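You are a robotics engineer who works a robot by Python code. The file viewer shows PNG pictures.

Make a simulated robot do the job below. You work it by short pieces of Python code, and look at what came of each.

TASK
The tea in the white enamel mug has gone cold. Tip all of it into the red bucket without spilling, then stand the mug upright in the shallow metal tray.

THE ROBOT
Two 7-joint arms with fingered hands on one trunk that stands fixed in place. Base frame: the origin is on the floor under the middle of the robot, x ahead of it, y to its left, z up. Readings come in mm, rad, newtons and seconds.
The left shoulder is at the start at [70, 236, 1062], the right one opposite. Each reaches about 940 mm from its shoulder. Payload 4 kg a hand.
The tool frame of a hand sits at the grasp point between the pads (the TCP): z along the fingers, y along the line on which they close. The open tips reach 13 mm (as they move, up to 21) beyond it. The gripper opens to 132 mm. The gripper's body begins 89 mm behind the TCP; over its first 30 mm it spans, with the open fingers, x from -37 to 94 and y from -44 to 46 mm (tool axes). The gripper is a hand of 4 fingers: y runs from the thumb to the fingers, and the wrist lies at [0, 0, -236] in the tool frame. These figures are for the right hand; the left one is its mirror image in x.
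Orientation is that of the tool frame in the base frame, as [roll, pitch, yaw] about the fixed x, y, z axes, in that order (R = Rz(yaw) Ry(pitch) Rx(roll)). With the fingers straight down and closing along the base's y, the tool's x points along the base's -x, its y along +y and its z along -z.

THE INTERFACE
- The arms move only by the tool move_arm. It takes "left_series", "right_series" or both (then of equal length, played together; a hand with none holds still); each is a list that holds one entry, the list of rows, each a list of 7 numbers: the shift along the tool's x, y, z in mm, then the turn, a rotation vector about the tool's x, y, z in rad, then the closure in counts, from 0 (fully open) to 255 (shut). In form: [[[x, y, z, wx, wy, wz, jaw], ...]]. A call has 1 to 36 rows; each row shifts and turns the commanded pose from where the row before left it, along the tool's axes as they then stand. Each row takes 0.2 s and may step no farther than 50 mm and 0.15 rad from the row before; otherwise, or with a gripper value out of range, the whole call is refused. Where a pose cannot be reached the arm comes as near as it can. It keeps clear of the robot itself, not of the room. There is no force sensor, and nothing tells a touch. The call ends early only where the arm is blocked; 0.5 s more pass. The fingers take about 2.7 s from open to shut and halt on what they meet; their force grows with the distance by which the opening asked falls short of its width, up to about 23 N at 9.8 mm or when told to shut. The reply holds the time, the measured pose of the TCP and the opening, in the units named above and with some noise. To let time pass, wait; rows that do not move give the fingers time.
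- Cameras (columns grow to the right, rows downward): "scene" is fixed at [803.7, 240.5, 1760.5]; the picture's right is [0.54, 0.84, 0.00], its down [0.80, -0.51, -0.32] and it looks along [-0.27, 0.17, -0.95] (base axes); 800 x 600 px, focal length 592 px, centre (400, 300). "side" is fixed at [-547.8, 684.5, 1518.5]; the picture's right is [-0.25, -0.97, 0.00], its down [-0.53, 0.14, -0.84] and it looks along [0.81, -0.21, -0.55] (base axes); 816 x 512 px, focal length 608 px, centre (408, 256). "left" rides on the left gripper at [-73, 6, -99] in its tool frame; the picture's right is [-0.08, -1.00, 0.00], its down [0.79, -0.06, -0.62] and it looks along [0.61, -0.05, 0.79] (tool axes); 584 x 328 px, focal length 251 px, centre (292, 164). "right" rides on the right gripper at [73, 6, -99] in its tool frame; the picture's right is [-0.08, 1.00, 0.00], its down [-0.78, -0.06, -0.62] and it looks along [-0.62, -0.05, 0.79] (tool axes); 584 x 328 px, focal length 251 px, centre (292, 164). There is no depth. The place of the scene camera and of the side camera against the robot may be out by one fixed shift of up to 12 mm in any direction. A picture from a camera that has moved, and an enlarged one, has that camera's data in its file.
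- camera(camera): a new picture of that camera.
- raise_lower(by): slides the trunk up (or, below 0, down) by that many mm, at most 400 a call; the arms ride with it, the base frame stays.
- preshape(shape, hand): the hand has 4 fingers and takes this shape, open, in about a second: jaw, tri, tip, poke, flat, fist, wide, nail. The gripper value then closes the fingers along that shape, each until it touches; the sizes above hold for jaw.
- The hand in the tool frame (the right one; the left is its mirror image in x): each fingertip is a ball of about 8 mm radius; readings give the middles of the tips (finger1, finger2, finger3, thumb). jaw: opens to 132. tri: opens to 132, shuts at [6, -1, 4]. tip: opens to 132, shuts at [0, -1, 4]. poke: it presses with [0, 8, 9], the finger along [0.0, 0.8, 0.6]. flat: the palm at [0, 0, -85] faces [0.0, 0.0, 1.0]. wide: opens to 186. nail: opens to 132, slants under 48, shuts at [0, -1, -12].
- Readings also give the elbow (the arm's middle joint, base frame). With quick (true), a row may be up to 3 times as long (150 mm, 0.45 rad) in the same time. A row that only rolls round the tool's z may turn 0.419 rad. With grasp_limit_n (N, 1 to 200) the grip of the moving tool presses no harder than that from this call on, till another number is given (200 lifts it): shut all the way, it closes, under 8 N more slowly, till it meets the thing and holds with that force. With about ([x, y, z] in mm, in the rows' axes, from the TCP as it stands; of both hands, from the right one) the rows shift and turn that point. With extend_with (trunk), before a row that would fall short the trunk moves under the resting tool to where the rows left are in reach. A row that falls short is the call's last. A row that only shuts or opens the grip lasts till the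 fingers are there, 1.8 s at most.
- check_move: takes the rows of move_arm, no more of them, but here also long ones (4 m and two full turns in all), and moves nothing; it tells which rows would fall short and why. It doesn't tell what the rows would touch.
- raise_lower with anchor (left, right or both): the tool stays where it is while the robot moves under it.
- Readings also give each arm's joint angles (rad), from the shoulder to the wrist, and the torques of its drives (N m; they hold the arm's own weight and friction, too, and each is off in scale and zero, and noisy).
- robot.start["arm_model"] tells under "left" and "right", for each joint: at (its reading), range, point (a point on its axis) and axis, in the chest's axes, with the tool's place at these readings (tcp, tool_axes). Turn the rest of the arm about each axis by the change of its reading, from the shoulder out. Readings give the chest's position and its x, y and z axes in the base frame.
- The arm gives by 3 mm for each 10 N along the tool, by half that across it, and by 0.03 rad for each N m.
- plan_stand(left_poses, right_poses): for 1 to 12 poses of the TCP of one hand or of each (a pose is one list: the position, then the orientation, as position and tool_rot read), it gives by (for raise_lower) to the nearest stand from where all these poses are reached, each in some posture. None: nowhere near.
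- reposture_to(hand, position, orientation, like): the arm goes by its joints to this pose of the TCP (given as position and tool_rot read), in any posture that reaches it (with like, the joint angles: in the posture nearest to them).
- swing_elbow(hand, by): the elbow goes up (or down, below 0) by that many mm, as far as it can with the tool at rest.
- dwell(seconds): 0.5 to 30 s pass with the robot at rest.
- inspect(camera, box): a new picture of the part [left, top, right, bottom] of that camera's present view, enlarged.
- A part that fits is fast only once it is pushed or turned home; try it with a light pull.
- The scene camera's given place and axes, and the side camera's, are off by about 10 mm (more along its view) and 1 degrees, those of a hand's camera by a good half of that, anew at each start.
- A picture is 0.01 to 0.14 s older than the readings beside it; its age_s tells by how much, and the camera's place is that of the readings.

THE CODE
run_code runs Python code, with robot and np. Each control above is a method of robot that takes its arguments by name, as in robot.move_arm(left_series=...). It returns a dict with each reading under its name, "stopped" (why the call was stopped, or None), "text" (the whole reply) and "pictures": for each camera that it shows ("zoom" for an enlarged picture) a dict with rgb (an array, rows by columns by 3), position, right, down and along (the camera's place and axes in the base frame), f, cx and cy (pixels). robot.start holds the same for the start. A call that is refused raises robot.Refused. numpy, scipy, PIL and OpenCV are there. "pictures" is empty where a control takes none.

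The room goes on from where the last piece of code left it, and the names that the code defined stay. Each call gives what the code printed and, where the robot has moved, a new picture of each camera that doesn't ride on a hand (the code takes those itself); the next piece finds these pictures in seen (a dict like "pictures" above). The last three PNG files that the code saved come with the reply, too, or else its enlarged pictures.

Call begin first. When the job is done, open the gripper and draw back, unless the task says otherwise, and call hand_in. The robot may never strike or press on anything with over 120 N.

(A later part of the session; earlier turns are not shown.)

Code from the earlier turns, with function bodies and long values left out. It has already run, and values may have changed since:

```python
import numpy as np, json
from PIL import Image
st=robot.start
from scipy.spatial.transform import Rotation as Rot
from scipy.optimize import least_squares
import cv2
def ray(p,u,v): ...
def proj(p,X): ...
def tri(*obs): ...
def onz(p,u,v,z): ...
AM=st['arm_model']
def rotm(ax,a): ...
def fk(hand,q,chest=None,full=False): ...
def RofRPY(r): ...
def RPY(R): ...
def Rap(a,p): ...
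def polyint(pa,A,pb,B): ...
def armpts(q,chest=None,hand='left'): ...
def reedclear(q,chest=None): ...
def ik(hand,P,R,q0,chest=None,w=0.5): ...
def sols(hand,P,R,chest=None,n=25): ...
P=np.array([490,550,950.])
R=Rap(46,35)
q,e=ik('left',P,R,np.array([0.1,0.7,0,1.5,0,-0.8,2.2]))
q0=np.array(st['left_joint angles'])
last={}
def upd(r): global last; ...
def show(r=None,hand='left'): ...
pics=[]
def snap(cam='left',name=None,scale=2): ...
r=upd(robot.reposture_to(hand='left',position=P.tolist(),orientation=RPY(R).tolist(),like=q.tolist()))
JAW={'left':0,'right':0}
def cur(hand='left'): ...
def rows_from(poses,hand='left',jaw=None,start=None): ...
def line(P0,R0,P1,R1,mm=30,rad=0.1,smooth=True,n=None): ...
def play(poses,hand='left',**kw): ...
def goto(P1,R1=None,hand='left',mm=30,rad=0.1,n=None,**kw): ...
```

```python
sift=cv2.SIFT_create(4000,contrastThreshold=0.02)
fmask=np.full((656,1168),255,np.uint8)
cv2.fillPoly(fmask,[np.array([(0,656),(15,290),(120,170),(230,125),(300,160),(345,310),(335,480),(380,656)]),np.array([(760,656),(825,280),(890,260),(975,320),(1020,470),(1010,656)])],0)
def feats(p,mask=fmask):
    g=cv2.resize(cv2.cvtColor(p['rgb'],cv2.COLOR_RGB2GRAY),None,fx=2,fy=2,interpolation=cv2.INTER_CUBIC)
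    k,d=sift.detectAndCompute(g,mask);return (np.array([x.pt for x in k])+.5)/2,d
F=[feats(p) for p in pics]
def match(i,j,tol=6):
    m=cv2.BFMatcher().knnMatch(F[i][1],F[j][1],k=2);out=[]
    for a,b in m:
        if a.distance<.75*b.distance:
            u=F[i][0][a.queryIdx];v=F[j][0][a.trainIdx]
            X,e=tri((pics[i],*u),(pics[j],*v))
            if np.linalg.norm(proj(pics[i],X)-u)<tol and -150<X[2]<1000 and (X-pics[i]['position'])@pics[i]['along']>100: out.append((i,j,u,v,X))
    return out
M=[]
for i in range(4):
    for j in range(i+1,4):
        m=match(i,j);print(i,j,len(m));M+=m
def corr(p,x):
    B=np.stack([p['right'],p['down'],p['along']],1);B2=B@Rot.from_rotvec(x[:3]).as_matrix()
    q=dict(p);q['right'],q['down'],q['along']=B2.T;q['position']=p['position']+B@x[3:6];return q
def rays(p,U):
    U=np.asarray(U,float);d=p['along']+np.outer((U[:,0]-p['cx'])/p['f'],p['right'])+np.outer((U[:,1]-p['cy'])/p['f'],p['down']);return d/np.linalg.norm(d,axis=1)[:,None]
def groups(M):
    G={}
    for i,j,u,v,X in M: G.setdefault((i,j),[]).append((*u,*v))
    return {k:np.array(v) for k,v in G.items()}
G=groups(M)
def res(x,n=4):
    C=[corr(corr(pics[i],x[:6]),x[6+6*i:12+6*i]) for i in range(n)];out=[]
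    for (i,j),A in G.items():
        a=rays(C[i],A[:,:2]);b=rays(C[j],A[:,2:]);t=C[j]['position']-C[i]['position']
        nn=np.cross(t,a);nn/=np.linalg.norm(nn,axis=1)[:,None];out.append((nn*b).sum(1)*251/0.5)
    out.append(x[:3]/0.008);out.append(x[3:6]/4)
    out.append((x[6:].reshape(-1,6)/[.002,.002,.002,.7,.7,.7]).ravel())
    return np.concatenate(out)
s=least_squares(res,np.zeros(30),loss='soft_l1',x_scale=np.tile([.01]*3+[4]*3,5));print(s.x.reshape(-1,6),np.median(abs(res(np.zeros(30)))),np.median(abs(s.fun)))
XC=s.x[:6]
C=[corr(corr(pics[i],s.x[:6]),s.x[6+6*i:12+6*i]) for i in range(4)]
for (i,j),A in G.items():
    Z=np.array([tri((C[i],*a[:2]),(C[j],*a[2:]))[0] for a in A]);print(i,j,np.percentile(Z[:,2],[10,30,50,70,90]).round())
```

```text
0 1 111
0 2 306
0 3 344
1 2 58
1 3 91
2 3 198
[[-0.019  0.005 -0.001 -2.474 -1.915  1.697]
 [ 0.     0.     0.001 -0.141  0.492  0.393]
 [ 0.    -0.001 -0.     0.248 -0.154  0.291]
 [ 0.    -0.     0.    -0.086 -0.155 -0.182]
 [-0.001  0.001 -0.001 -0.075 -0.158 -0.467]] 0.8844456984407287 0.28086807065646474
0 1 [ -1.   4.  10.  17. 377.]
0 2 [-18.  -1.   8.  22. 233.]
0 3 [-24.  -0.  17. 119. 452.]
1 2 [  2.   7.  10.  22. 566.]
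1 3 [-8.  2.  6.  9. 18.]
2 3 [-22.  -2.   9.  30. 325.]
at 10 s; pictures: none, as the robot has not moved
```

```python
def circ(c,r,n=180):
    t=np.linspace(0,2*np.pi,n,endpoint=False);return np.array(c)+r*np.stack([np.cos(t),np.sin(t),0*t],1)
def fitc(obs,x0):
    def f(x):
        out=[]
        for p,U in obs:
            d=rays(p,np.array(U)/2);o=p['position'];k=(x[2]-o[2])/d[:,2];X=o+d*k[:,None]
            out.append((np.linalg.norm(X[:,:2]-x[:2],axis=1)-x[3])/k*251)
        return np.concatenate(out)
    s=least_squares(f,x0);return s.x,np.abs(s.fun).max()
mugU=[[(511,229),(559,187),(606,229),(559,273)],[(367,462),(420,409),(469,455),(415,509)],[(517,395),(568,343),(621,395),(568,448)],[(525,250),(598,186),(671,250),(598,315)]]
bukU=[[(690,10),(760,70),(870,104),(960,90),(1032,10)],[(424,190),(590,59),(770,200),(600,328),(470,92),(720,105),(480,290),(720,290)],[(701,140),(760,15),(1146,215),(1000,387),(760,305),(1080,70)]]
for CC in (pics,C):
    mug,e=fitc(list(zip(CC,mugU)),[600,686,640,42]);print('mug',mug,e)
    buk,e=fitc(list(zip(CC,bukU)),[825,650,830,127]);print('bucket',buk,e)
    print('handle',tri((CC[0],551/2,314/2),(CC[1],431/2,547/2),(CC[2],562/2,483/2),(CC[3],589/2,379/2)))
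    print('cloth corner',tri((CC[0],637/2,137/2),(CC[2],656/2,246/2),(CC[3],695/2,135/2)))
    print('grip end',tri((CC[0],788/2,218/2),(CC[1],635/2,396/2),(CC[3],975/2,227/2)))
def overlay(p,curves,name,scale=2,box=None):
    im=cv2.resize(p['rgb'],None,fx=scale,fy=scale,interpolation=cv2.INTER_CUBIC)
    for c in curves:
        for u in proj(p,c)*scale: cv2.circle(im,(int(u[0]),int(u[1])),1,(0,255,0),-1)
    if box: im=im[box[1]*scale:box[3]*scale,box[0]*scale:box[2]*scale]
    Image.fromarray(im).save(name)
overlay(C[3],[circ(mug[:3],mug[3],60),circ(mug[:3]-[0,0,80],mug[3]-4,60)],'a.png',6,(230,70,370,210))
```

```text
mug [607.39  687.56  649.108  44.003] 1.2671318461651908
bucket [819.448 650.109 835.871 122.743] 4.2015457060309895
handle (array([554.933, 635.81 , 621.642]), [2.2, 1.1, 0.3, 1.5])
cloth corner (array([781.729, 747.596, 576.191]), [3.1, 0.7, 2.6])
grip end (array([742.91 , 552.075, 702.486]), [2.7, 1.6, 1.3])
mug [602.941 683.636 648.616  43.433] 0.9936976824277108
bucket [817.334 648.452 830.762 122.562] 3.1439181302290065
handle (array([550.455, 631.833, 622.034]), [0.9, 0.4, 0.4, 0.4])
cloth corner (array([777.785, 742.526, 569.525]), [1.8, 0.9, 1.2])
grip end (array([738.168, 549.622, 700.86 ]), [0.9, 1.6, 0.8])
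at 10 s; pictures: a.png
```

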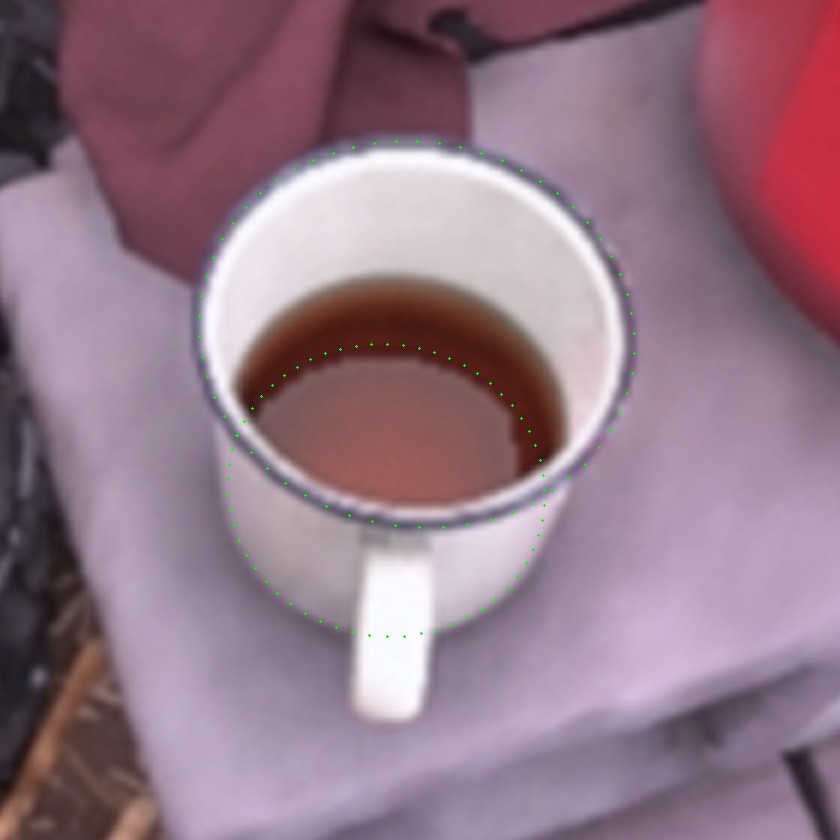

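```python
Z=np.array([0,0,1.])
def dirv(a): a=np.radians(a);return np.array([np.cos(a),np.sin(a),0])
def tiltR(az,th): return Rot.from_rotvec(np.cross(Z,dirv(az))*np.radians(th)).as_matrix()
PG=np.array([603,683.6,614])-4*dirv(45);PIT=30
def simpath(poses,q,chest=None,verbose=False):
    lo,hi=np.array(AM['left']['range']).T;mm=9;me=0;Q=[]
    for P,R in poses:
        q,e=ik('left',P,R,q,chest,w=3);mm=min(mm,np.min(q-lo),np.min(hi-q));me=max(me,e);Q.append(q)
        if verbose: print(q,round(e,1),fk('left',q,chest,True)[2][[3,5]].round().ravel(),round(reedclear(q,chest)))
    return np.array(Q),mm,me
P0,R0=cur();q0=np.array(last['left_joint angles'])
Q,mm,me=simpath(line(P0,R0,PG,Rap(45,PIT),n=4),q0,verbose=True);qg=Q[-1]
B=np.array([817,648,0.])
for a in (-10,10,30,45,60):
  for rel in (-90,-60,60,90):
    Pp=B-45*dirv(a+rel)+Z*925
    poses=line(PG,Rap(45,PIT),PG+Z*320,Rap(45,PIT),n=3)+line(PG+Z*320,Rap(45,PIT),Pp,Rap(a,PIT),n=4)+[(Pp,tiltR(a+rel,t)@Rap(a,PIT)) for t in range(10,131,15)]
    Q,mm,me=simpath(poses,qg);print(a,rel,round(mm,2),round(me,1),Q[6],Q[-1])
```

```text
[-0.56   1.935 -0.075  1.978 -0.474 -0.953 -2.012] 0.0 [ 162.  561. 1148.  390.  480.  892.] 281
[-0.992  2.062  0.092  1.757 -0.253 -0.896 -1.969] 0.0 [ 227.  540. 1126.  417.  503.  826.] 270
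[-1.142  2.198  0.022  1.6   -0.118 -0.754 -1.852] 35.2 [ 269.  516. 1118.  429.  534.  796.] 255
[-1.142  2.18   0.014  1.572 -0.08  -0.694 -1.889] 62.1 [ 265.  520. 1116.  429.  546.  797.] 249
-10 -90 0.01 243.3 [-1.142  2.239  0.293  0.702  0.28   0.529 -2.446] [-1.142  2.556 -0.834  0.764  0.586 -0.602 -2.992]
-10 -60 0.01 274.7 [-1.142  2.205  0.319  0.705  0.283  0.568 -2.481] [-1.142  2.556 -0.962  0.357  0.567  0.37  -2.992]
-10 60 0.01 233.1 [-1.047  2.275  0.126  0.869  0.409  0.449 -2.353] [-1.142  1.996  0.858  0.812 -0.127  1.424 -0.986]
-10 90 0.01 142.7 [-1.132  2.316  0.186  0.774  0.408  0.47  -2.311] [-1.142  2.158  0.05   1.03   1.153 -0.008 -0.17 ]
10 -90 0.01 156.4 [-1.142  2.353  0.114  0.719  0.212  0.299 -2.135] [-1.142  2.556  0.099  1.448 -0.987 -1.43  -2.992]
10 -60 0.01 194.5 [-1.001  2.326  0.041  0.912  0.193  0.216 -2.187] [-1.142  2.556  0.364  1.393 -1.456 -0.936 -2.992]
10 60 0.01 181.5 [-0.898  2.41   0.036  1.147  0.092  0.048 -2.171] [-1.142  1.976  0.584  0.956  0.617  0.914 -0.322]
10 90 0.01 104.0 [-0.987  2.449  0.076  1.027  0.095  0.095 -2.127] [-1.142  2.299 -0.078  1.084  1.047 -0.398 -0.153]
30 -90 0.01 139.4 [-0.991  2.467  0.064  0.998 -0.171 -0.015 -1.94 ] [-1.142  2.556  0.204  1.401 -1.195 -1.279 -2.992]
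30 -60 0.01 233.9 [-0.9    2.453  0.044  1.145 -0.198 -0.094 -1.952] [-1.142  2.556  0.394  1.302 -1.456 -0.738 -2.992]
30 60 0.01 127.1 [-0.971  2.556  0.172  1.121 -0.323 -0.124 -1.892] [-1.142  2.097  0.294  0.936  0.862  0.473 -0.07 ]
30 90 0.01 77.4 [-1.071  2.556  0.273  0.962 -0.348 -0.063 -1.955] [-1.142  2.523 -0.217  1.164  0.742 -0.847  0.089]
45 -90 0.01 152.1 [-1.036  2.556  0.179  0.984 -0.51  -0.102 -1.764] [-1.142  2.556  0.296  1.364 -1.365 -1.162 -2.992]
45 -60 0.01 274.5 [-0.97   2.556  0.172  1.11  -0.545 -0.168 -1.733] [-1.142  2.556  0.411  1.227 -1.456 -0.58  -2.992]
45 60 0.01 90.3 [-1.142  2.556  0.573  0.926 -0.719 -0.248 -1.935] [-1.142  2.2    0.123  0.941  0.881  0.161  0.039]
45 90 0.01 67.7 [-1.142  2.556  0.529  0.896 -0.655 -0.205 -1.94 ] [-1.142  2.556 -0.082  1.203  0.377 -0.982  0.197]
60 -90 0.01 182.2 [-1.142  2.556  0.509  0.87  -0.879 -0.242 -1.765] [-1.142  2.556  0.346  1.321 -1.456 -1.048 -2.992]
60 -60 0.01 320.1 [-1.142  2.556  0.581  0.911 -0.948 -0.303 -1.757] [-1.142  2.556  0.423  1.146 -1.456 -0.406 -2.992]
60 60 0.01 59.1 [-1.142  2.556  0.657  0.936 -0.896 -0.34  -1.8  ] [-1.142  2.313 -0.01   0.974  0.808 -0.144  0.148]
60 90 0.01 76.5 [-1.142  2.556  0.61   0.903 -0.833 -0.297 -1.815] [-1.142  2.556  0.092  1.212 -0.015 -1.048  0.302]
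at 10 s; pictures: none, as the robot has not moved
```

```python
qg,e=ik('left',PG,Rap(45,PIT),np.array([0.1,0.7,0,1.3,0,-0.8,2.4]));print(qg,e,reedclear(qg))
for a in (10,30,45,60):
  for rel in (-90,-75,-60):
    Pp=B-45*dirv(a+rel)+Z*925
    poses=line(PG,Rap(45,PIT),PG+Z*320,Rap(45,PIT),n=3)+line(PG+Z*320,Rap(45,PIT),Pp,Rap(a,PIT),n=4)+[(Pp,tiltR(a+rel,t)@Rap(a,PIT)) for t in range(10,131,15)]
    Q,mm,me=simpath(poses,qg);print(a,rel,round(mm,2),round(me,1),Q[2],Q[6],Q[-1])
```

```text
[ 0.035  0.691 -0.003  1.352  0.186 -0.699  2.421] 0.00037470351163457026 220.18235925800818
10 -90 0.53 0.1 [ 0.414  0.588  0.51   1.786 -0.41  -1.389  2.222] [ 1.163  0.646  0.4    0.58  -0.596 -0.811  1.601] [ 0.954  0.716 -0.98   0.565  0.713 -0.101  0.524]
10 -75 0.57 0.1 [ 0.414  0.588  0.51   1.786 -0.41  -1.389  2.222] [ 1.094  0.638  0.436  0.692 -0.654 -0.851  1.667] [ 1.272  0.748 -1.679  0.707  0.508 -0.987  0.78 ]
10 -60 0.14 15.2 [ 0.414  0.588  0.51   1.786 -0.41  -1.389  2.222] [ 1.036  0.623  0.474  0.793 -0.703 -0.89   1.721] [ 1.379  0.392 -1.592  0.177  0.    -1.178  0.926]
30 -90 0.51 0.1 [ 0.414  0.588  0.51   1.786 -0.41  -1.389  2.222] [ 0.936  0.633  0.127  0.982 -0.323 -0.938  2.015] [ 1.272  0.683 -1.961  0.546  0.603 -0.98   1.08 ]
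30 -75 0.14 7.8 [ 0.414  0.588  0.51   1.786 -0.41  -1.389  2.222] [ 0.887  0.629  0.156  1.061 -0.344 -0.974  2.039] [ 1.34   0.396 -1.805  0.177 -0.001 -1.166  1.204]
30 -60 0.14 66.1 [ 0.414  0.588  0.51   1.786 -0.41  -1.389  2.222] [ 0.847  0.621  0.176  1.13  -0.358 -1.008  2.061] [ 1.39   0.355 -1.525  0.177 -0.    -1.453  0.895]
45 -90 0.16 0.2 [ 0.414  0.588  0.51   1.786 -0.41  -1.389  2.222] [ 0.948  0.681 -0.189  1.037 -0.064 -1.08   2.24 ] [ 1.298  0.427 -2.082  0.196  0.015 -1.14   1.526]
45 -75 0.14 43.9 [ 0.414  0.588  0.51   1.786 -0.41  -1.389  2.222] [ 0.909  0.688 -0.177  1.106 -0.073 -1.117  2.263] [ 1.35   0.362 -1.715  0.177 -0.    -1.371  1.11 ]
45 -60 0.14 108.3 [ 0.414  0.588  0.51   1.786 -0.41  -1.389  2.222] [ 0.881  0.692 -0.177  1.161 -0.078 -1.15   2.285] [ 1.399  0.338 -1.484  0.177 -0.    -1.64   0.89 ]
60 -90 0.14 33.5 [ 0.414  0.588  0.51   1.786 -0.41  -1.389  2.222] [ 1.093  0.691 -0.546  0.936  0.1   -1.246  2.474] [ 1.306  0.378 -1.94   0.177 -0.001 -1.319  1.362]
60 -75 0.14 84.5 [ 0.414  0.588  0.51   1.786 -0.41  -1.389  2.222] [ 1.069  0.704 -0.549  0.998  0.09  -1.285  2.5  ] [ 1.36   0.339 -1.656  0.177 -0.    -1.56   1.049]
60 -60 0.14 152.7 [ 0.414  0.588  0.51   1.786 -0.41  -1.389  2.222] [ 1.058  0.708 -0.561  1.038  0.083 -1.317  2.524] [ 1.407  0.328 -1.443  0.177 -0.    -1.819  0.897]
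at 10 s; pictures: none, as the robot has not moved
```

```python
P0,R0=cur();q0=np.array(last['left_joint angles'])
for P1,R1 in [((600,560,1080),Rap(35,20)),((600,520,1120),Rap(30,0)),((560,600,1100),Rap(40,5))]:
    P1=np.array(P1,float)
    Q,mm,me=simpath(line(P0,R0,P1,R1,n=5),q0);qa=Q[-1]
    qb,e=ik('left',P1,R1,np.array([0.4,0.8,0,1.6,0,-1,2.2]));print(mm,me,qa,qb,e)
    for s_ in np.linspace(0,1,7):
        qq=qa+(qb-qa)*s_;p,r,pts,_=fk('left',qq,None,True);print('  ',p.round(),round(np.linalg.norm(p-P1)),pts[3].round(),round(reedclear(qq)))
```

```text
0.33483769999954216 0.014586049334758315 [-0.035  2.231  0.078  2.045 -0.862 -0.573 -1.918] [ 0.633  0.46   0.355  2.079 -0.059 -1.616  1.769] 0.002444340298791745
   [ 600.  560. 1080.] 0 [ 109.  508. 1275.] 473
   [ 620.  553. 1118.] 43 [  92.  559. 1191.] 462
   [ 619.  562. 1158.] 81 [  95.  582. 1096.] 397
   [ 604.  583. 1180.] 103 [ 121.  576. 1003.] 342
   [ 589.  603. 1170.] 101 [164. 541. 922.] 308
   [ 586.  601. 1131.] 67 [219. 481. 863.] 309
   [ 600.  560. 1080.] 0 [275. 400. 832.] 350
0.27950599782258756 0.02227259686582843 [ 0.017  2.25  -0.082  2.214 -0.482 -0.993 -2.09 ] [ 0.393  0.641  0.318  2.221 -0.184 -1.246  2.162] 0.002785039975991406
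   [ 600.  520. 1120.] 0 [  98.  507. 1278.] 506
   [ 607.  509. 1123.] 14 [  91.  554. 1202.] 471
   [ 609.  503. 1133.] 24 [  94.  579. 1117.] 410
   [ 607.  504. 1143.] 29 [ 109.  581. 1029.] 357
   [ 603.  510. 1147.] 29 [134. 558. 946.] 321
   [ 600.  518. 1140.] 20 [166. 514. 875.] 304
   [ 600.  520. 1120.] 0 [202. 451. 821.] 312
0.3038823227513716 0.014632974744110606 [ 0.112  2.262 -0.215  2.171 -0.653 -0.919 -1.95 ] [ 0.335  0.653  0.451  2.187 -0.109 -1.327  2.058] 0.0022623541685644474
   [ 560.  600. 1100.] 0 [  77.  507. 1280.] 429
   [ 593.  556. 1101.] 55 [  81.  554. 1204.] 470
   [ 608.  529. 1122.] 89 [  91.  579. 1120.] 413
   [ 608.  525. 1146.] 100 [ 109.  581. 1034.] 360
   [ 595.  543. 1158.] 89 [132. 560. 951.] 322
   [ 577.  572. 1144.] 55 [158. 518. 877.] 305
   [ 560.  600. 1100.] 0 [185. 457. 818.] 310
at 10 s; pictures: none, as the robot has not moved
```

```python
goto((520,580,960),Rap(40,20))
P1=np.array([600,520,1120.]);R1=Rap(30,0)
goto(P1,R1)
r=upd(robot.reposture_to(hand='left',position=P1.tolist(),orientation=RPY(R1).tolist(),like=[0.393,0.641,0.318,2.221,-0.184,-1.246,2.162]));show()
```

```text
err [-1.1  0.4 -0.1] [ 0.001 -0.006 -0.002]
t 12.1 P [518.9, 580.4, 959.9] rpy [-3.132, 1.227, -2.436] w 131.9 
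q [0.042, 2.196, -0.319, 2.302, -0.696, -0.915, -1.833] elb [92.4, 521.5, 1255.6] tq [7.54, 12.7, 7.35, -3.42, 0.29, -1.03, 0.01] chest [3.2, 2.2, 1063.4]
err [ 2.5 -0.4 -0.1] [0.003 0.004 0.   ]
t 14.5 P [602.5, 519.6, 1119.9] rpy [1.989, 1.566, 2.513] w 131.9 
q [0.007, 2.288, -0.08, 2.222, -0.501, -0.993, -2.039] elb [100.8, 499.1, 1288.9] tq [8.84, 11.16, 7.39, -5.35, 0.71, -0.94, -0.05] chest [2.6, 1.6, 1063.2]
solution.py:74: UserWarning: Gimbal lock detected. Setting third angle to zero since it is not possible to uniquely determine all angles.
Traceback (most recent call last):
  File "code13", line 5, in <module>
    r=upd(robot.reposture_to(hand='left',position=P1.tolist(),orientation=RPY(R1).tolist(),like=[0.393,0.641,0.318,2.221,-0.184,-1.246,2.162]));show()
          ~~~~~~~~~~~~~~~~~~^^^^^^^^^^^^^^^^^^^^^^^^^^^^^^^^^^^^^^^^^^^^^^^^^^^^^^^^^^^^^^^^^^^^^^^^^^^^^^^^^^^^^^^^^^^^^^^^^^^^^^^^^^^^^^^^^^
Refused: it found no way there; nothing moved
at 14 s; pictures: scene, side
```

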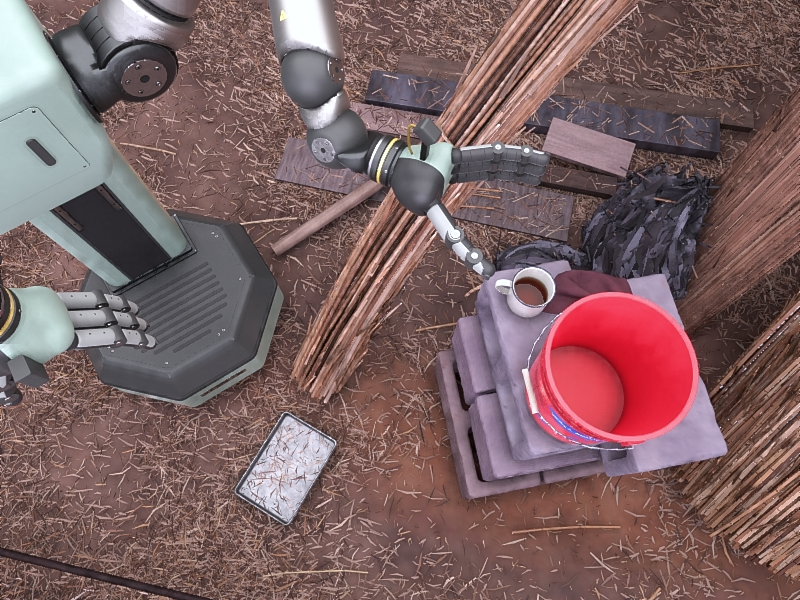

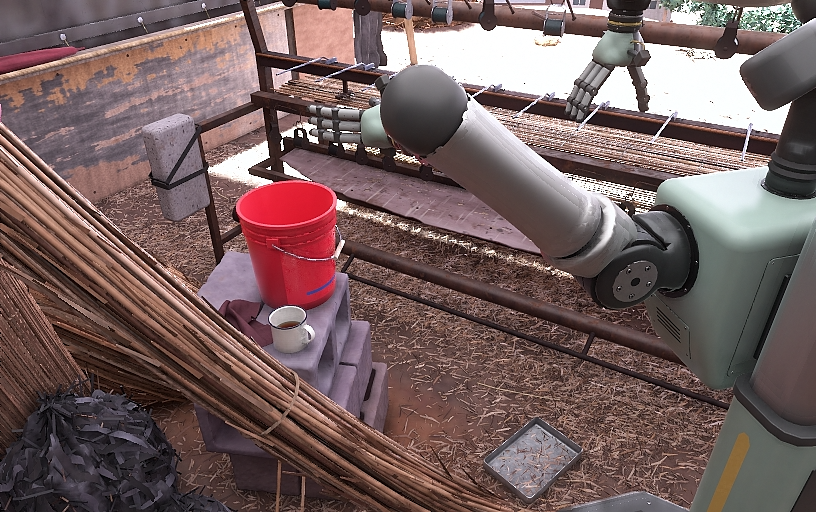

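```python
import warnings;warnings.filterwarnings('ignore')
qa=np.array(last['left_joint angles']);qb=np.array([0.45,0.64,0.2,2.05,-0.184,-1.2,2.16])
for s_ in (0.25,0.5,0.75,1):
    qq=qa+(qb-qa)*s_;p,r_=fk('left',qq,last['chest position']);print('target',qq,p)
    try:
        upd(robot.reposture_to(hand='left',position=p.tolist(),orientation=RPY(r_).tolist(),like=qq.tolist()));show()
    except robot.Refused as e: print(e);break
    if np.abs(np.array(last['left_joint angles'])-qq).max()>.6: break
```

```text
target [ 0.118  1.876 -0.01   2.179 -0.422 -1.045 -0.989] [ 609.05   526.451 1128.571]
t 16.3 P [609.0, 527.3, 1128.4] rpy [-1.54, 0.006, -1.054] w 131.9 
q [0.124, 1.845, 0.024, 2.187, -0.476, -1.054, -0.984] elb [85.5, 569.3, 1160.0] tq [9.41, 13.48, 9.02, -2.47, 1.17, -0.4, -0.14] chest [2.6, 1.8, 1062.9]
target [ 0.229  1.464  0.06   2.136 -0.343 -1.097  0.06 ] [ 618.481  538.032 1126.593]
t 18.8 P [619.2, 537.9, 1125.9] rpy [-0.08, -1.532, -2.526] w 131.9 
q [0.059, 1.822, 0.065, 2.142, -0.407, -1.058, 0.511] elb [96.1, 571.4, 1154.0] tq [10.0, 13.49, 9.34, -2.24, 1.42, -0.48, -0.08] chest [3.3, 2.2, 1062.6]
target [ 0.339  1.052  0.13   2.093 -0.263 -1.148  1.11 ] [ 633.601  541.363 1107.387]
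t 21.2 P [633.8, 541.1, 1107.9] rpy [1.585, -0.012, 2.111] w 131.9 
q [-0.227, 1.726, 0.396, 2.094, -0.483, -1.056, 2.021] elb [114.0, 576.8, 1119.2] tq [10.62, 13.39, 9.81, -1.36, 1.49, -0.39, -0.04] chest [1.8, 2.4, 1060.7]
at 21 s; pictures: scene, side
```

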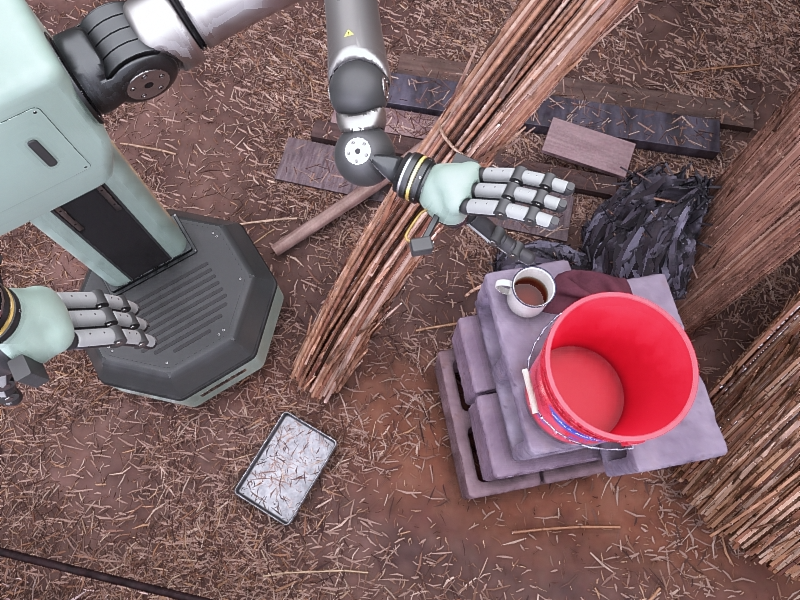

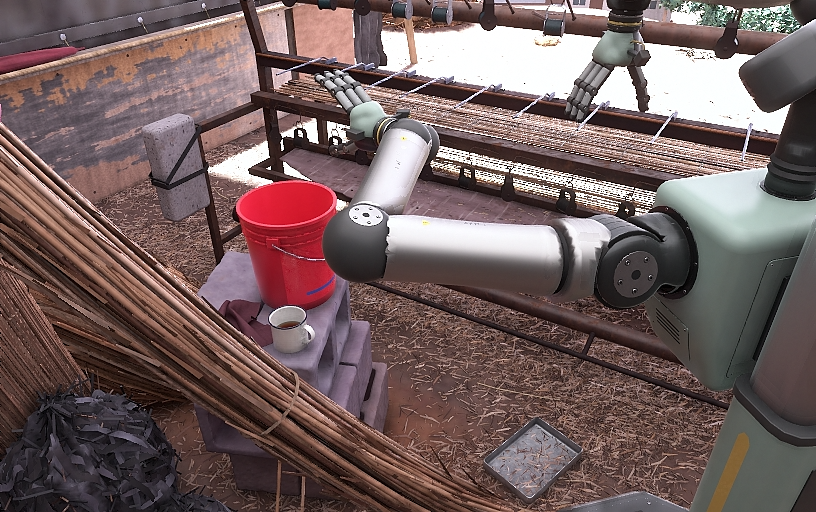

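```python
try:
    r=upd(robot.swing_elbow(hand='left',by=-250));show();print(r['text'][:200])
except robot.Refused as e: print(e)
```

```text
t 23.2 P [634.5, 541.8, 1106.1] rpy [1.585, -0.014, 2.111] w 131.9 
q [-1.098, 1.623, 1.328, 2.093, -0.468, -1.079, 1.862] elb [115.9, 583.3, 1079.7] tq [10.86, 5.67, 10.12, -0.53, 1.5, -0.24, -0.05] chest [1.9, 2.4, 1061.1]
t: 23.2
left_position: [634.5, 541.8, 1106.1]
left_tool_rot: [1.585, -0.014, 2.111]
left_width: 131.9
left_shape: jaw
left_fingertips: [[-22.9, 74.3, 5.3], [-0.4, 73.4, 4.6], [22.7, 74.5, 4.5], [0.2,
at 23 s; pictures: scene, side
```

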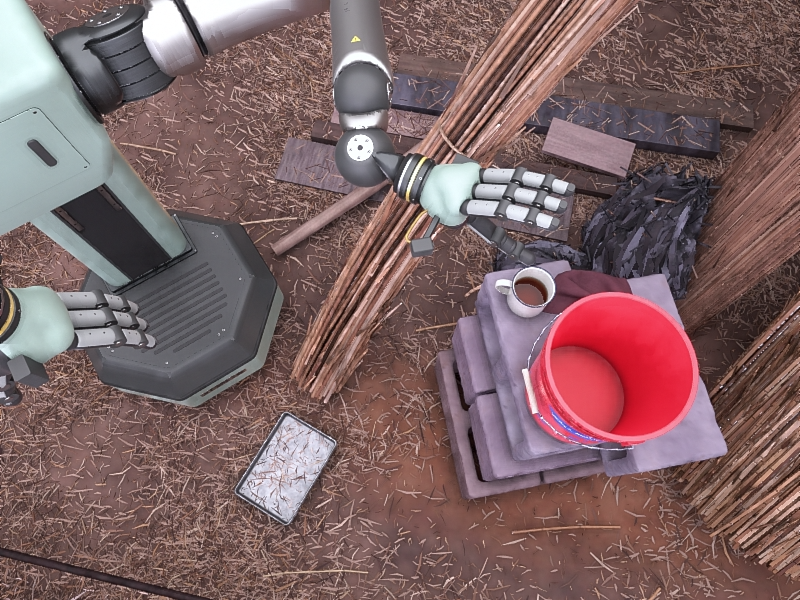

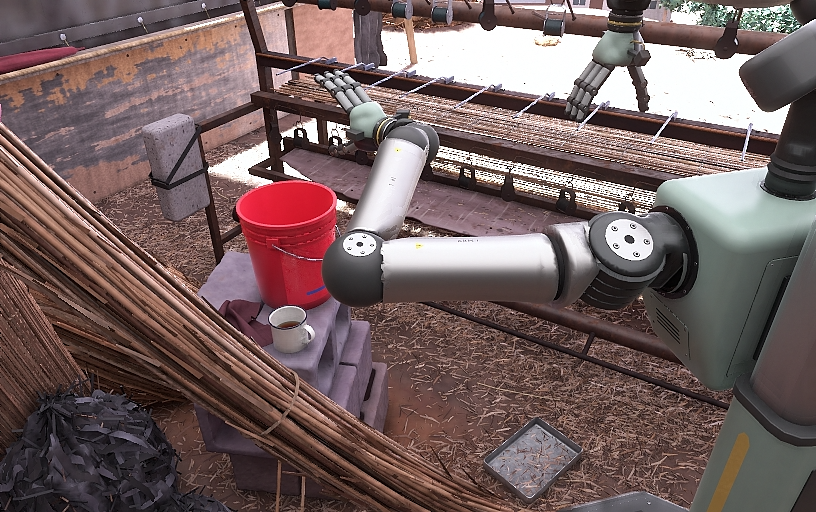

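```python
P0,R0=cur();q0=np.array(last['left_joint angles'])
Q,mm,me=simpath(line(P0,R0,P0+[-50,50,-40],R0,n=4),q0,verbose=True)
goto(P0+[-50,50,-40],R0,mm=15)
if last['left_joint angles'][1]<1.55:
    r=upd(robot.swing_elbow(hand='left',by=-230));show()
```

```text
[-1.113  1.587  1.312  2.096 -0.389 -1.059  1.8  ] 0.0 [ 106.  582. 1070.  425.  428. 1104.] 378
[-1.139  1.499  1.295  2.126 -0.265 -1.019  1.686] 0.0 [  79.  584. 1056.  407.  445. 1090.] 378
[-1.142  1.415  1.255  2.147 -0.158 -0.97   1.586] 0.0 [  52.  583. 1043.  389.  463. 1075.] 375
[-1.142  1.381  1.238  2.153 -0.119 -0.947  1.548] 0.0 [  42.  582. 1037.  382.  470. 1070.] 373
err [ 0.  -0.1  1.1] [ 0.001 -0.002 -0.   ]
t 25.3 P [584.5, 591.7, 1067.2] rpy [1.583, -0.014, 2.111] w 131.9 
q [-0.806, 1.34, 0.956, 2.166, -0.138, -0.962, 1.471] elb [42.9, 578.2, 1014.7] tq [6.64, 10.07, 10.31, 0.75, 1.69, 0.12, -0.08] chest [2.1, 2.8, 1063.2]
t 28.0 P [584.4, 592.1, 1066.9] rpy [1.585, -0.014, 2.111] w 131.9 
q [0.269, 0.517, 0.586, 2.161, -0.37, -1.047, 0.562] elb [175.6, 422.2, 782.8] tq [10.4, 10.37, 2.48, 5.69, 0.89, 0.75, -0.01] chest [1.8, 1.2, 1061.5]
at 28 s; pictures: scene, side
```

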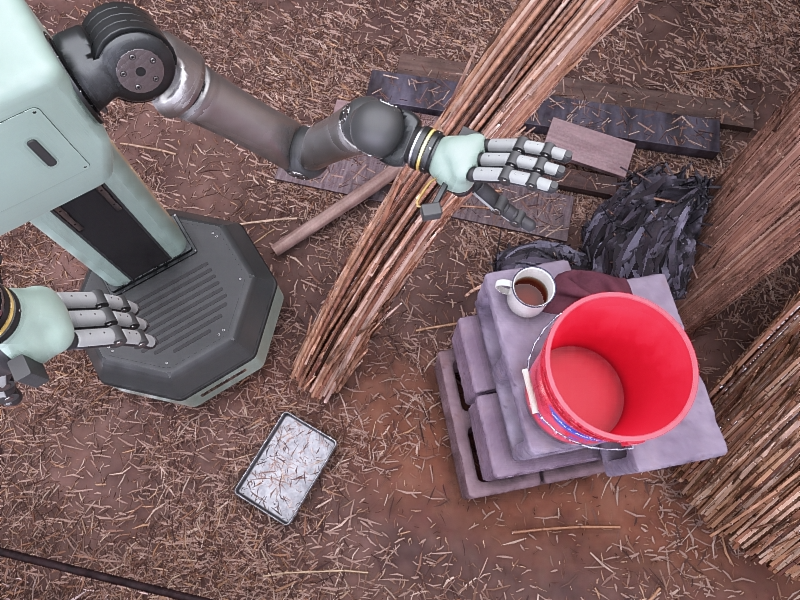

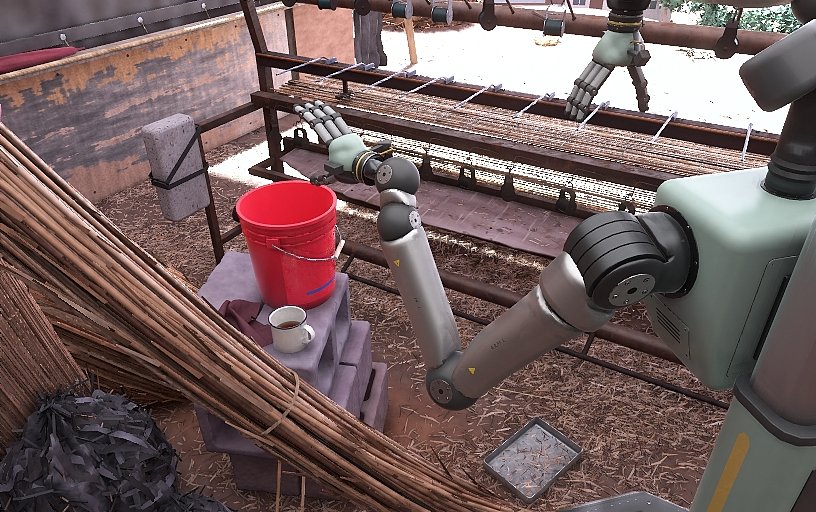

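```python
goto((610,640,1000),Rap(35,25))
A_P=15;D_P=-72
Pp=B-50*dirv(D_P)-15*dirv(A_P)+Z*975
goto(Pp,Rap(A_P,PIT));snap('left','a.png')
for t0_,t1_ in((0,45),(45,90),(90,130)):
    play([(Pp,tiltR(D_P,t)@Rap(A_P,PIT)) for t in np.linspace(t0_,t1_,9)[1:]])
snap('left','b.png')
```

```text
err [ 1.3 -0.4  0.7] [ 0.    -0.001  0.004]
t 33.4 P [611.3, 639.6, 1000.7] rpy [-3.141, 1.135, -2.526] w 131.9 
q [0.635, 0.333, 0.48, 1.901, 0.459, -1.456, 1.093] elb [285.2, 363.7, 818.1] tq [16.12, 6.82, -1.04, 6.56, -0.6, 0.8, -0.06] chest [3.8, 1.5, 1061.5]
err [-0.1 -2.6 -0.2] [-0.001 -0.001 -0.008]
t 36.0 P [787.0, 689.1, 974.8] rpy [-3.14, 1.048, -2.886] w 131.9 
q [1.201, 0.34, 0.778, 0.977, 0.07, -1.171, 0.815] elb [376.0, 369.5, 968.4] tq [22.3, 4.39, -4.95, 7.65, -0.96, 0.66, -0.06] chest [4.3, 1.7, 1061.5]
pic 4 [ 737.2  683.5 1087.5]
err [-1.5  0.8  0.3] [ 0.005 -0.     0.004]
t 37.9 P [785.6, 692.5, 975.3] rpy [2.065, 0.633, 2.555] w 131.9 
q [0.929, 0.473, 0.213, 1.134, 0.209, -0.963, 0.679] elb [333.5, 400.0, 901.4] tq [21.38, 6.65, 0.54, 9.57, -0.05, 0.91, -0.04] chest [3.3, 2.9, 1061.3]
err [ 0.   1.1 -0.3] [-0.005 -0.007  0.003]
t 39.9 P [787.1, 692.8, 974.7] rpy [1.615, -0.018, 2.411] w 131.9 
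q [0.822, 0.663, -0.302, 1.105, 0.515, -0.679, 0.4] elb [292.9, 439.0, 890.3] tq [20.11, 7.9, 5.09, 8.17, 0.8, 0.92, 0.07] chest [3.3, 3.0, 1061.3]
err [ 0.5 -0.2 -0.5] [ 0.003  0.003 -0.004]
t 42.0 P [787.6, 691.5, 974.5] rpy [1.212, -0.619, 2.539] w 131.9 
q [0.834, 0.761, -0.66, 0.935, 0.712, -0.33, 0.099] elb [280.6, 460.6, 903.0] tq [19.37, 8.55, 6.51, 5.73, 1.33, 0.67, 0.01] chest [4.1, 2.6, 1062.2]
pic 5 [769.4 588.6 908.6]
at 42 s; pictures: scene, side, a.png, b.png
```

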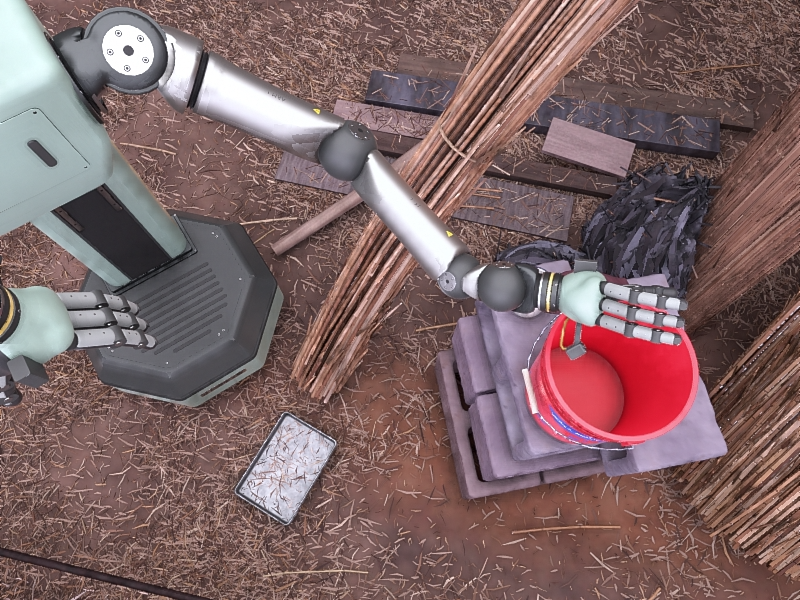

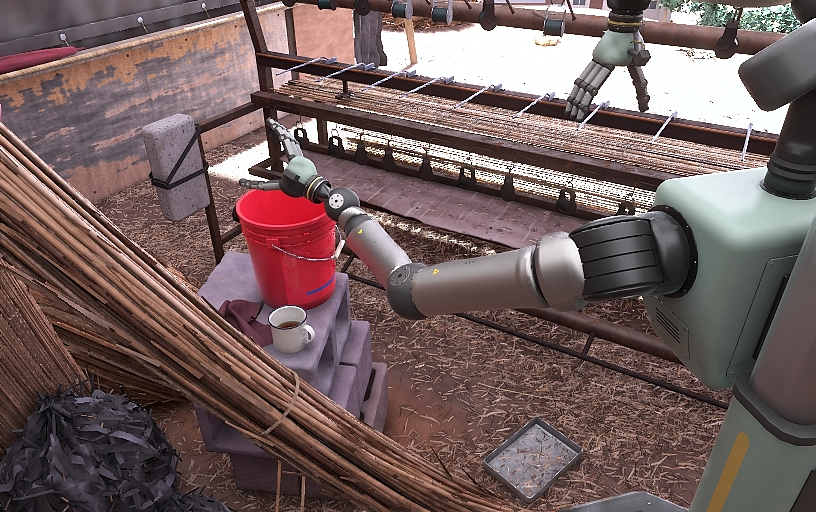

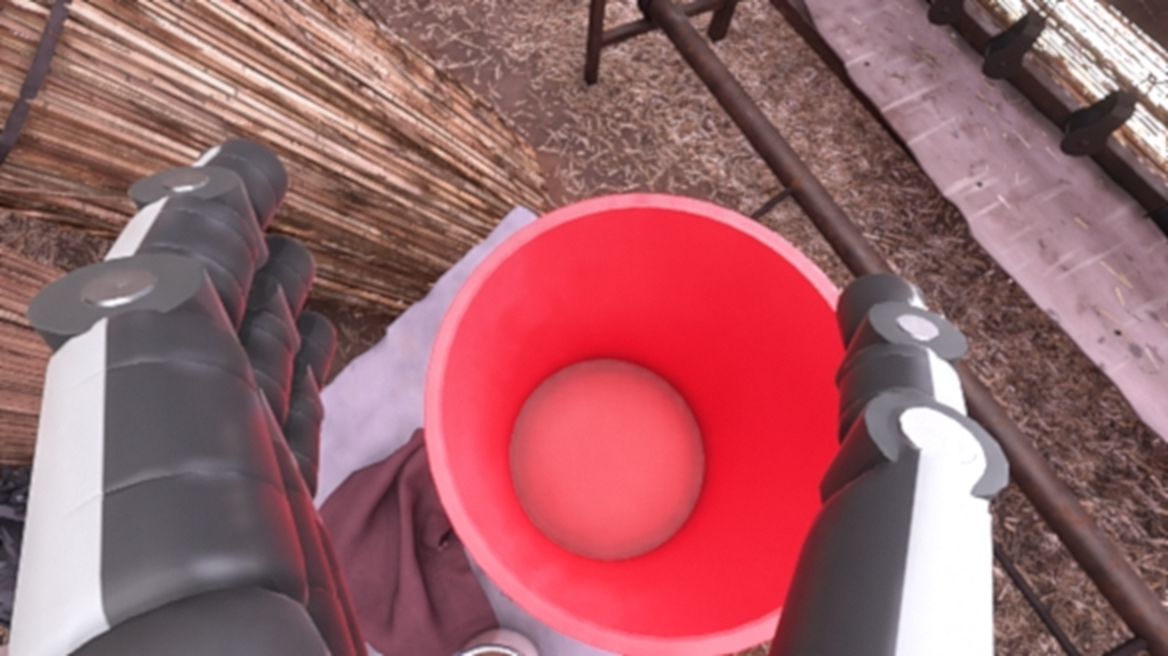

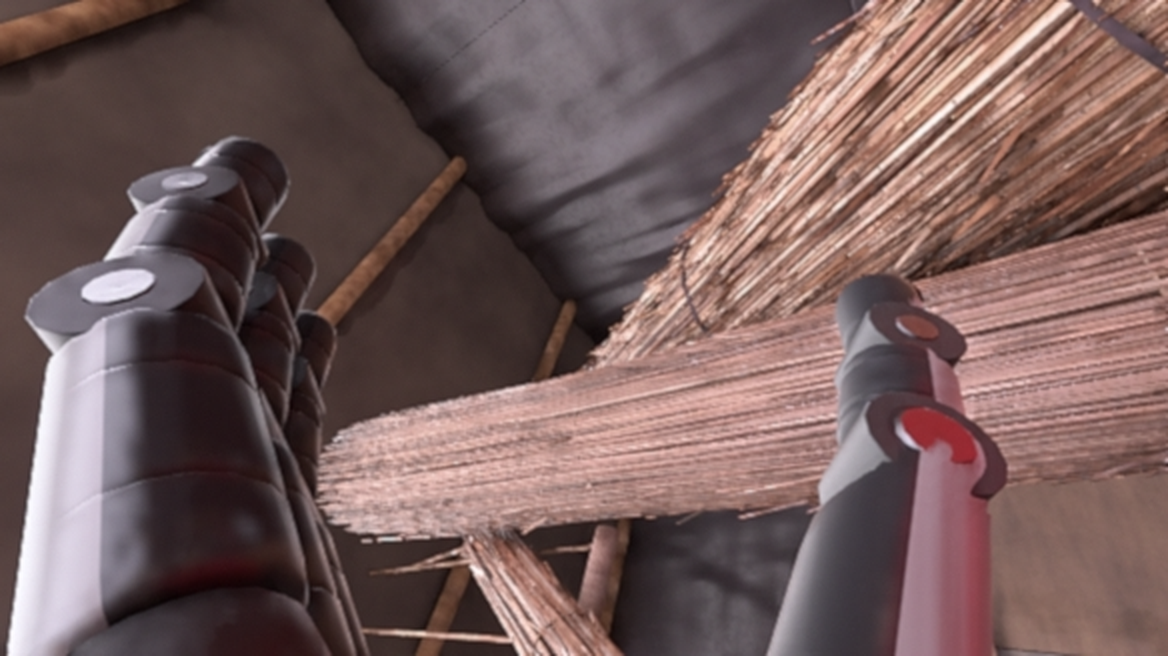

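```python
play([(Pp,tiltR(D_P,t)@Rap(A_P,PIT)) for t in np.linspace(130,0,20)[1:]])
goto((570,630,930),Rap(45,PIT))
RG=Rap(45,PIT)
goto(PG-110*RG[:,2]+Z*50,RG,mm=25)
p=snap('left','a.png')
pc=corr(p,XC)
overlay(pc,[circ(mug[:3],mug[3],60),circ(mug[:3]-[0,0,80],mug[3]-4,60)],'b.png',2)
```

```text
err [ 1.2 -1.2  0.9] [-0.002  0.003 -0.002]
t 46.2 P [788.3, 690.5, 975.9] rpy [-3.14, 1.044, -2.88] w 131.9 
q [1.199, 0.347, 0.764, 0.97, 0.065, -1.168, 0.834] elb [373.1, 376.1, 966.5] tq [22.52, 4.5, -4.93, 7.44, -0.81, 0.64, -0.04] chest [4.3, 2.6, 1062.7]
err [-0.7  1.8  0.1] [-0.01  -0.003 -0.003]
t 49.8 P [569.3, 631.8, 930.1] rpy [-3.123, 1.042, -2.343] w 131.9 
q [0.344, 0.56, 0.26, 1.979, 0.778, -1.51, 1.311] elb [195.3, 427.6, 800.3] tq [13.1, 9.91, 3.25, 6.24, -0.2, 0.7, -0.05] chest [3.4, 1.2, 1062.3]
err [-1.7  0.6 -0.7] [ 0.005 -0.001  0.006]
t 52.9 P [531.1, 614.0, 718.3] rpy [3.136, 1.052, -2.355] w 131.9 
q [0.086, 0.0, 0.595, 1.936, 0.332, -0.925, 1.356] elb [124.6, 253.0, 716.9] tq [9.3, 4.92, -1.01, 9.55, -0.29, 0.85, -0.11] chest [3.1, 0.7, 1062.4]
pic 6 [493.7 583.1 831.9]
at 53 s; pictures: scene, side, a.png, b.png
```

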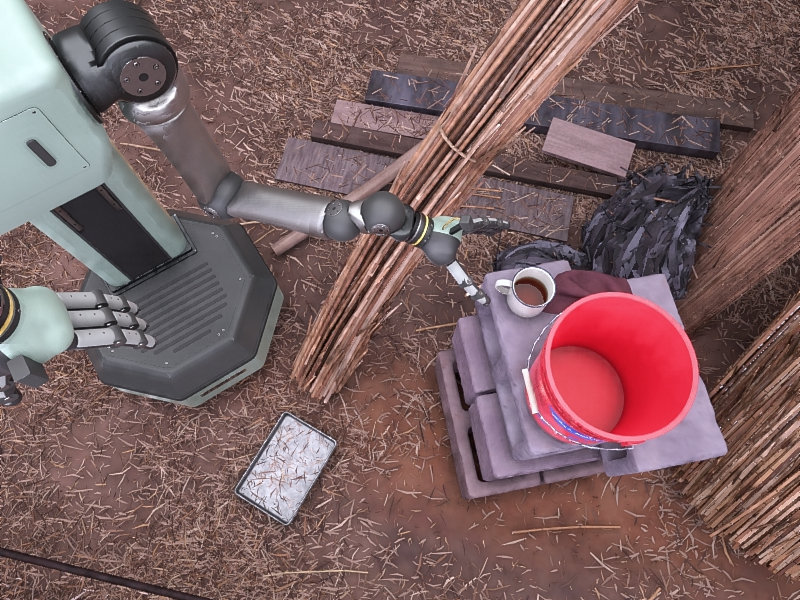

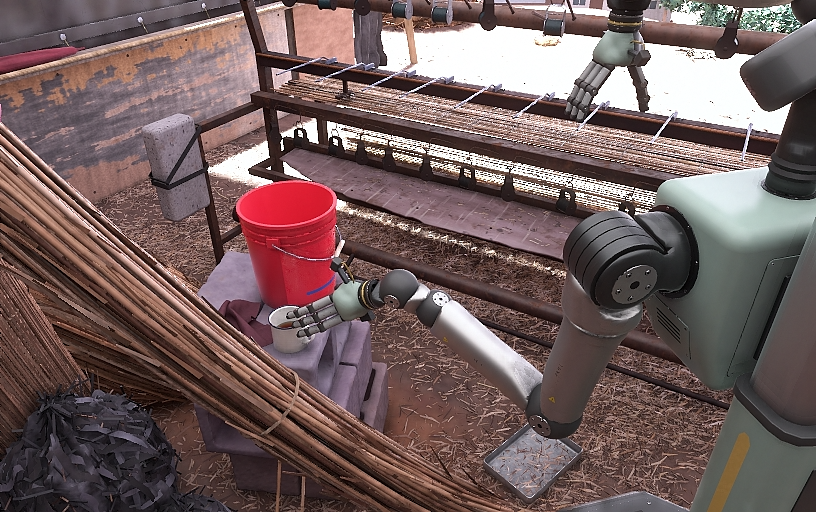

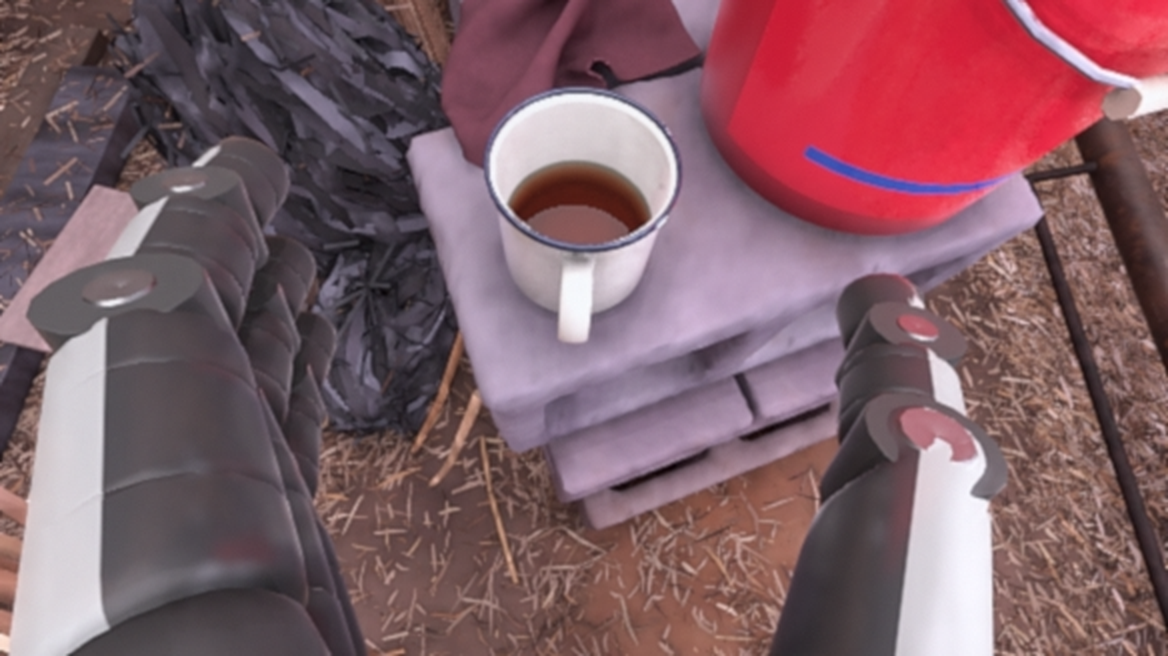

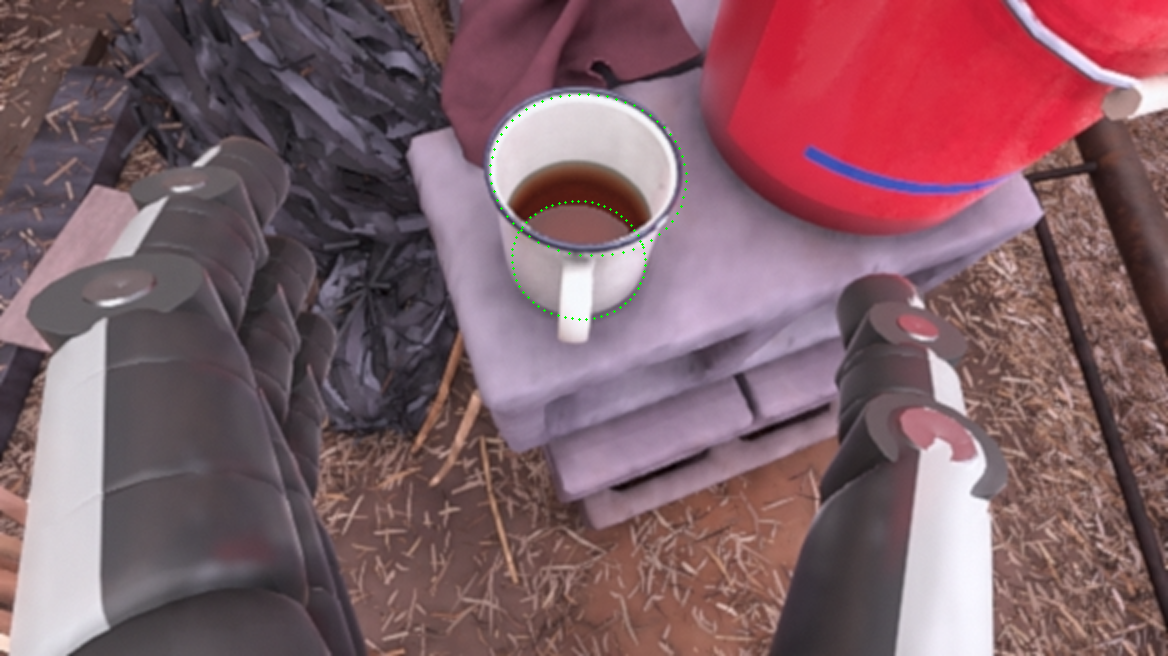

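```python
goto(PG-50*RG[:,2]+Z*5,RG,mm=15)
p=snap('left','a.png')
overlay(corr(p,XC),[circ(mug[:3],mug[3],60),circ(mug[:3]-[0,0,80],mug[3]-4,60)],'b.png',2)
Image.fromarray(robot.inspect(camera='scene',box=[430,200,610,335])['pictures']['zoom']['rgb']).save('c.png')
```

```text
err [ 1.8 -0.3 -0.4] [ 0.002  0.001 -0.004]
t 55.2 P [571.4, 649.9, 643.6] rpy [3.137, 1.048, -2.364] w 131.9 
q [0.169, 0.052, 0.661, 1.604, 0.183, -0.705, 1.456] elb [154.0, 273.4, 724.0] tq [11.39, 6.93, -1.57, 10.43, -0.12, 0.79, -0.08] chest [3.7, 2.3, 1061.8]
pic 7 [532.  621.  756.4]
at 55 s; pictures: scene, side, a.png, b.png, c.png
```

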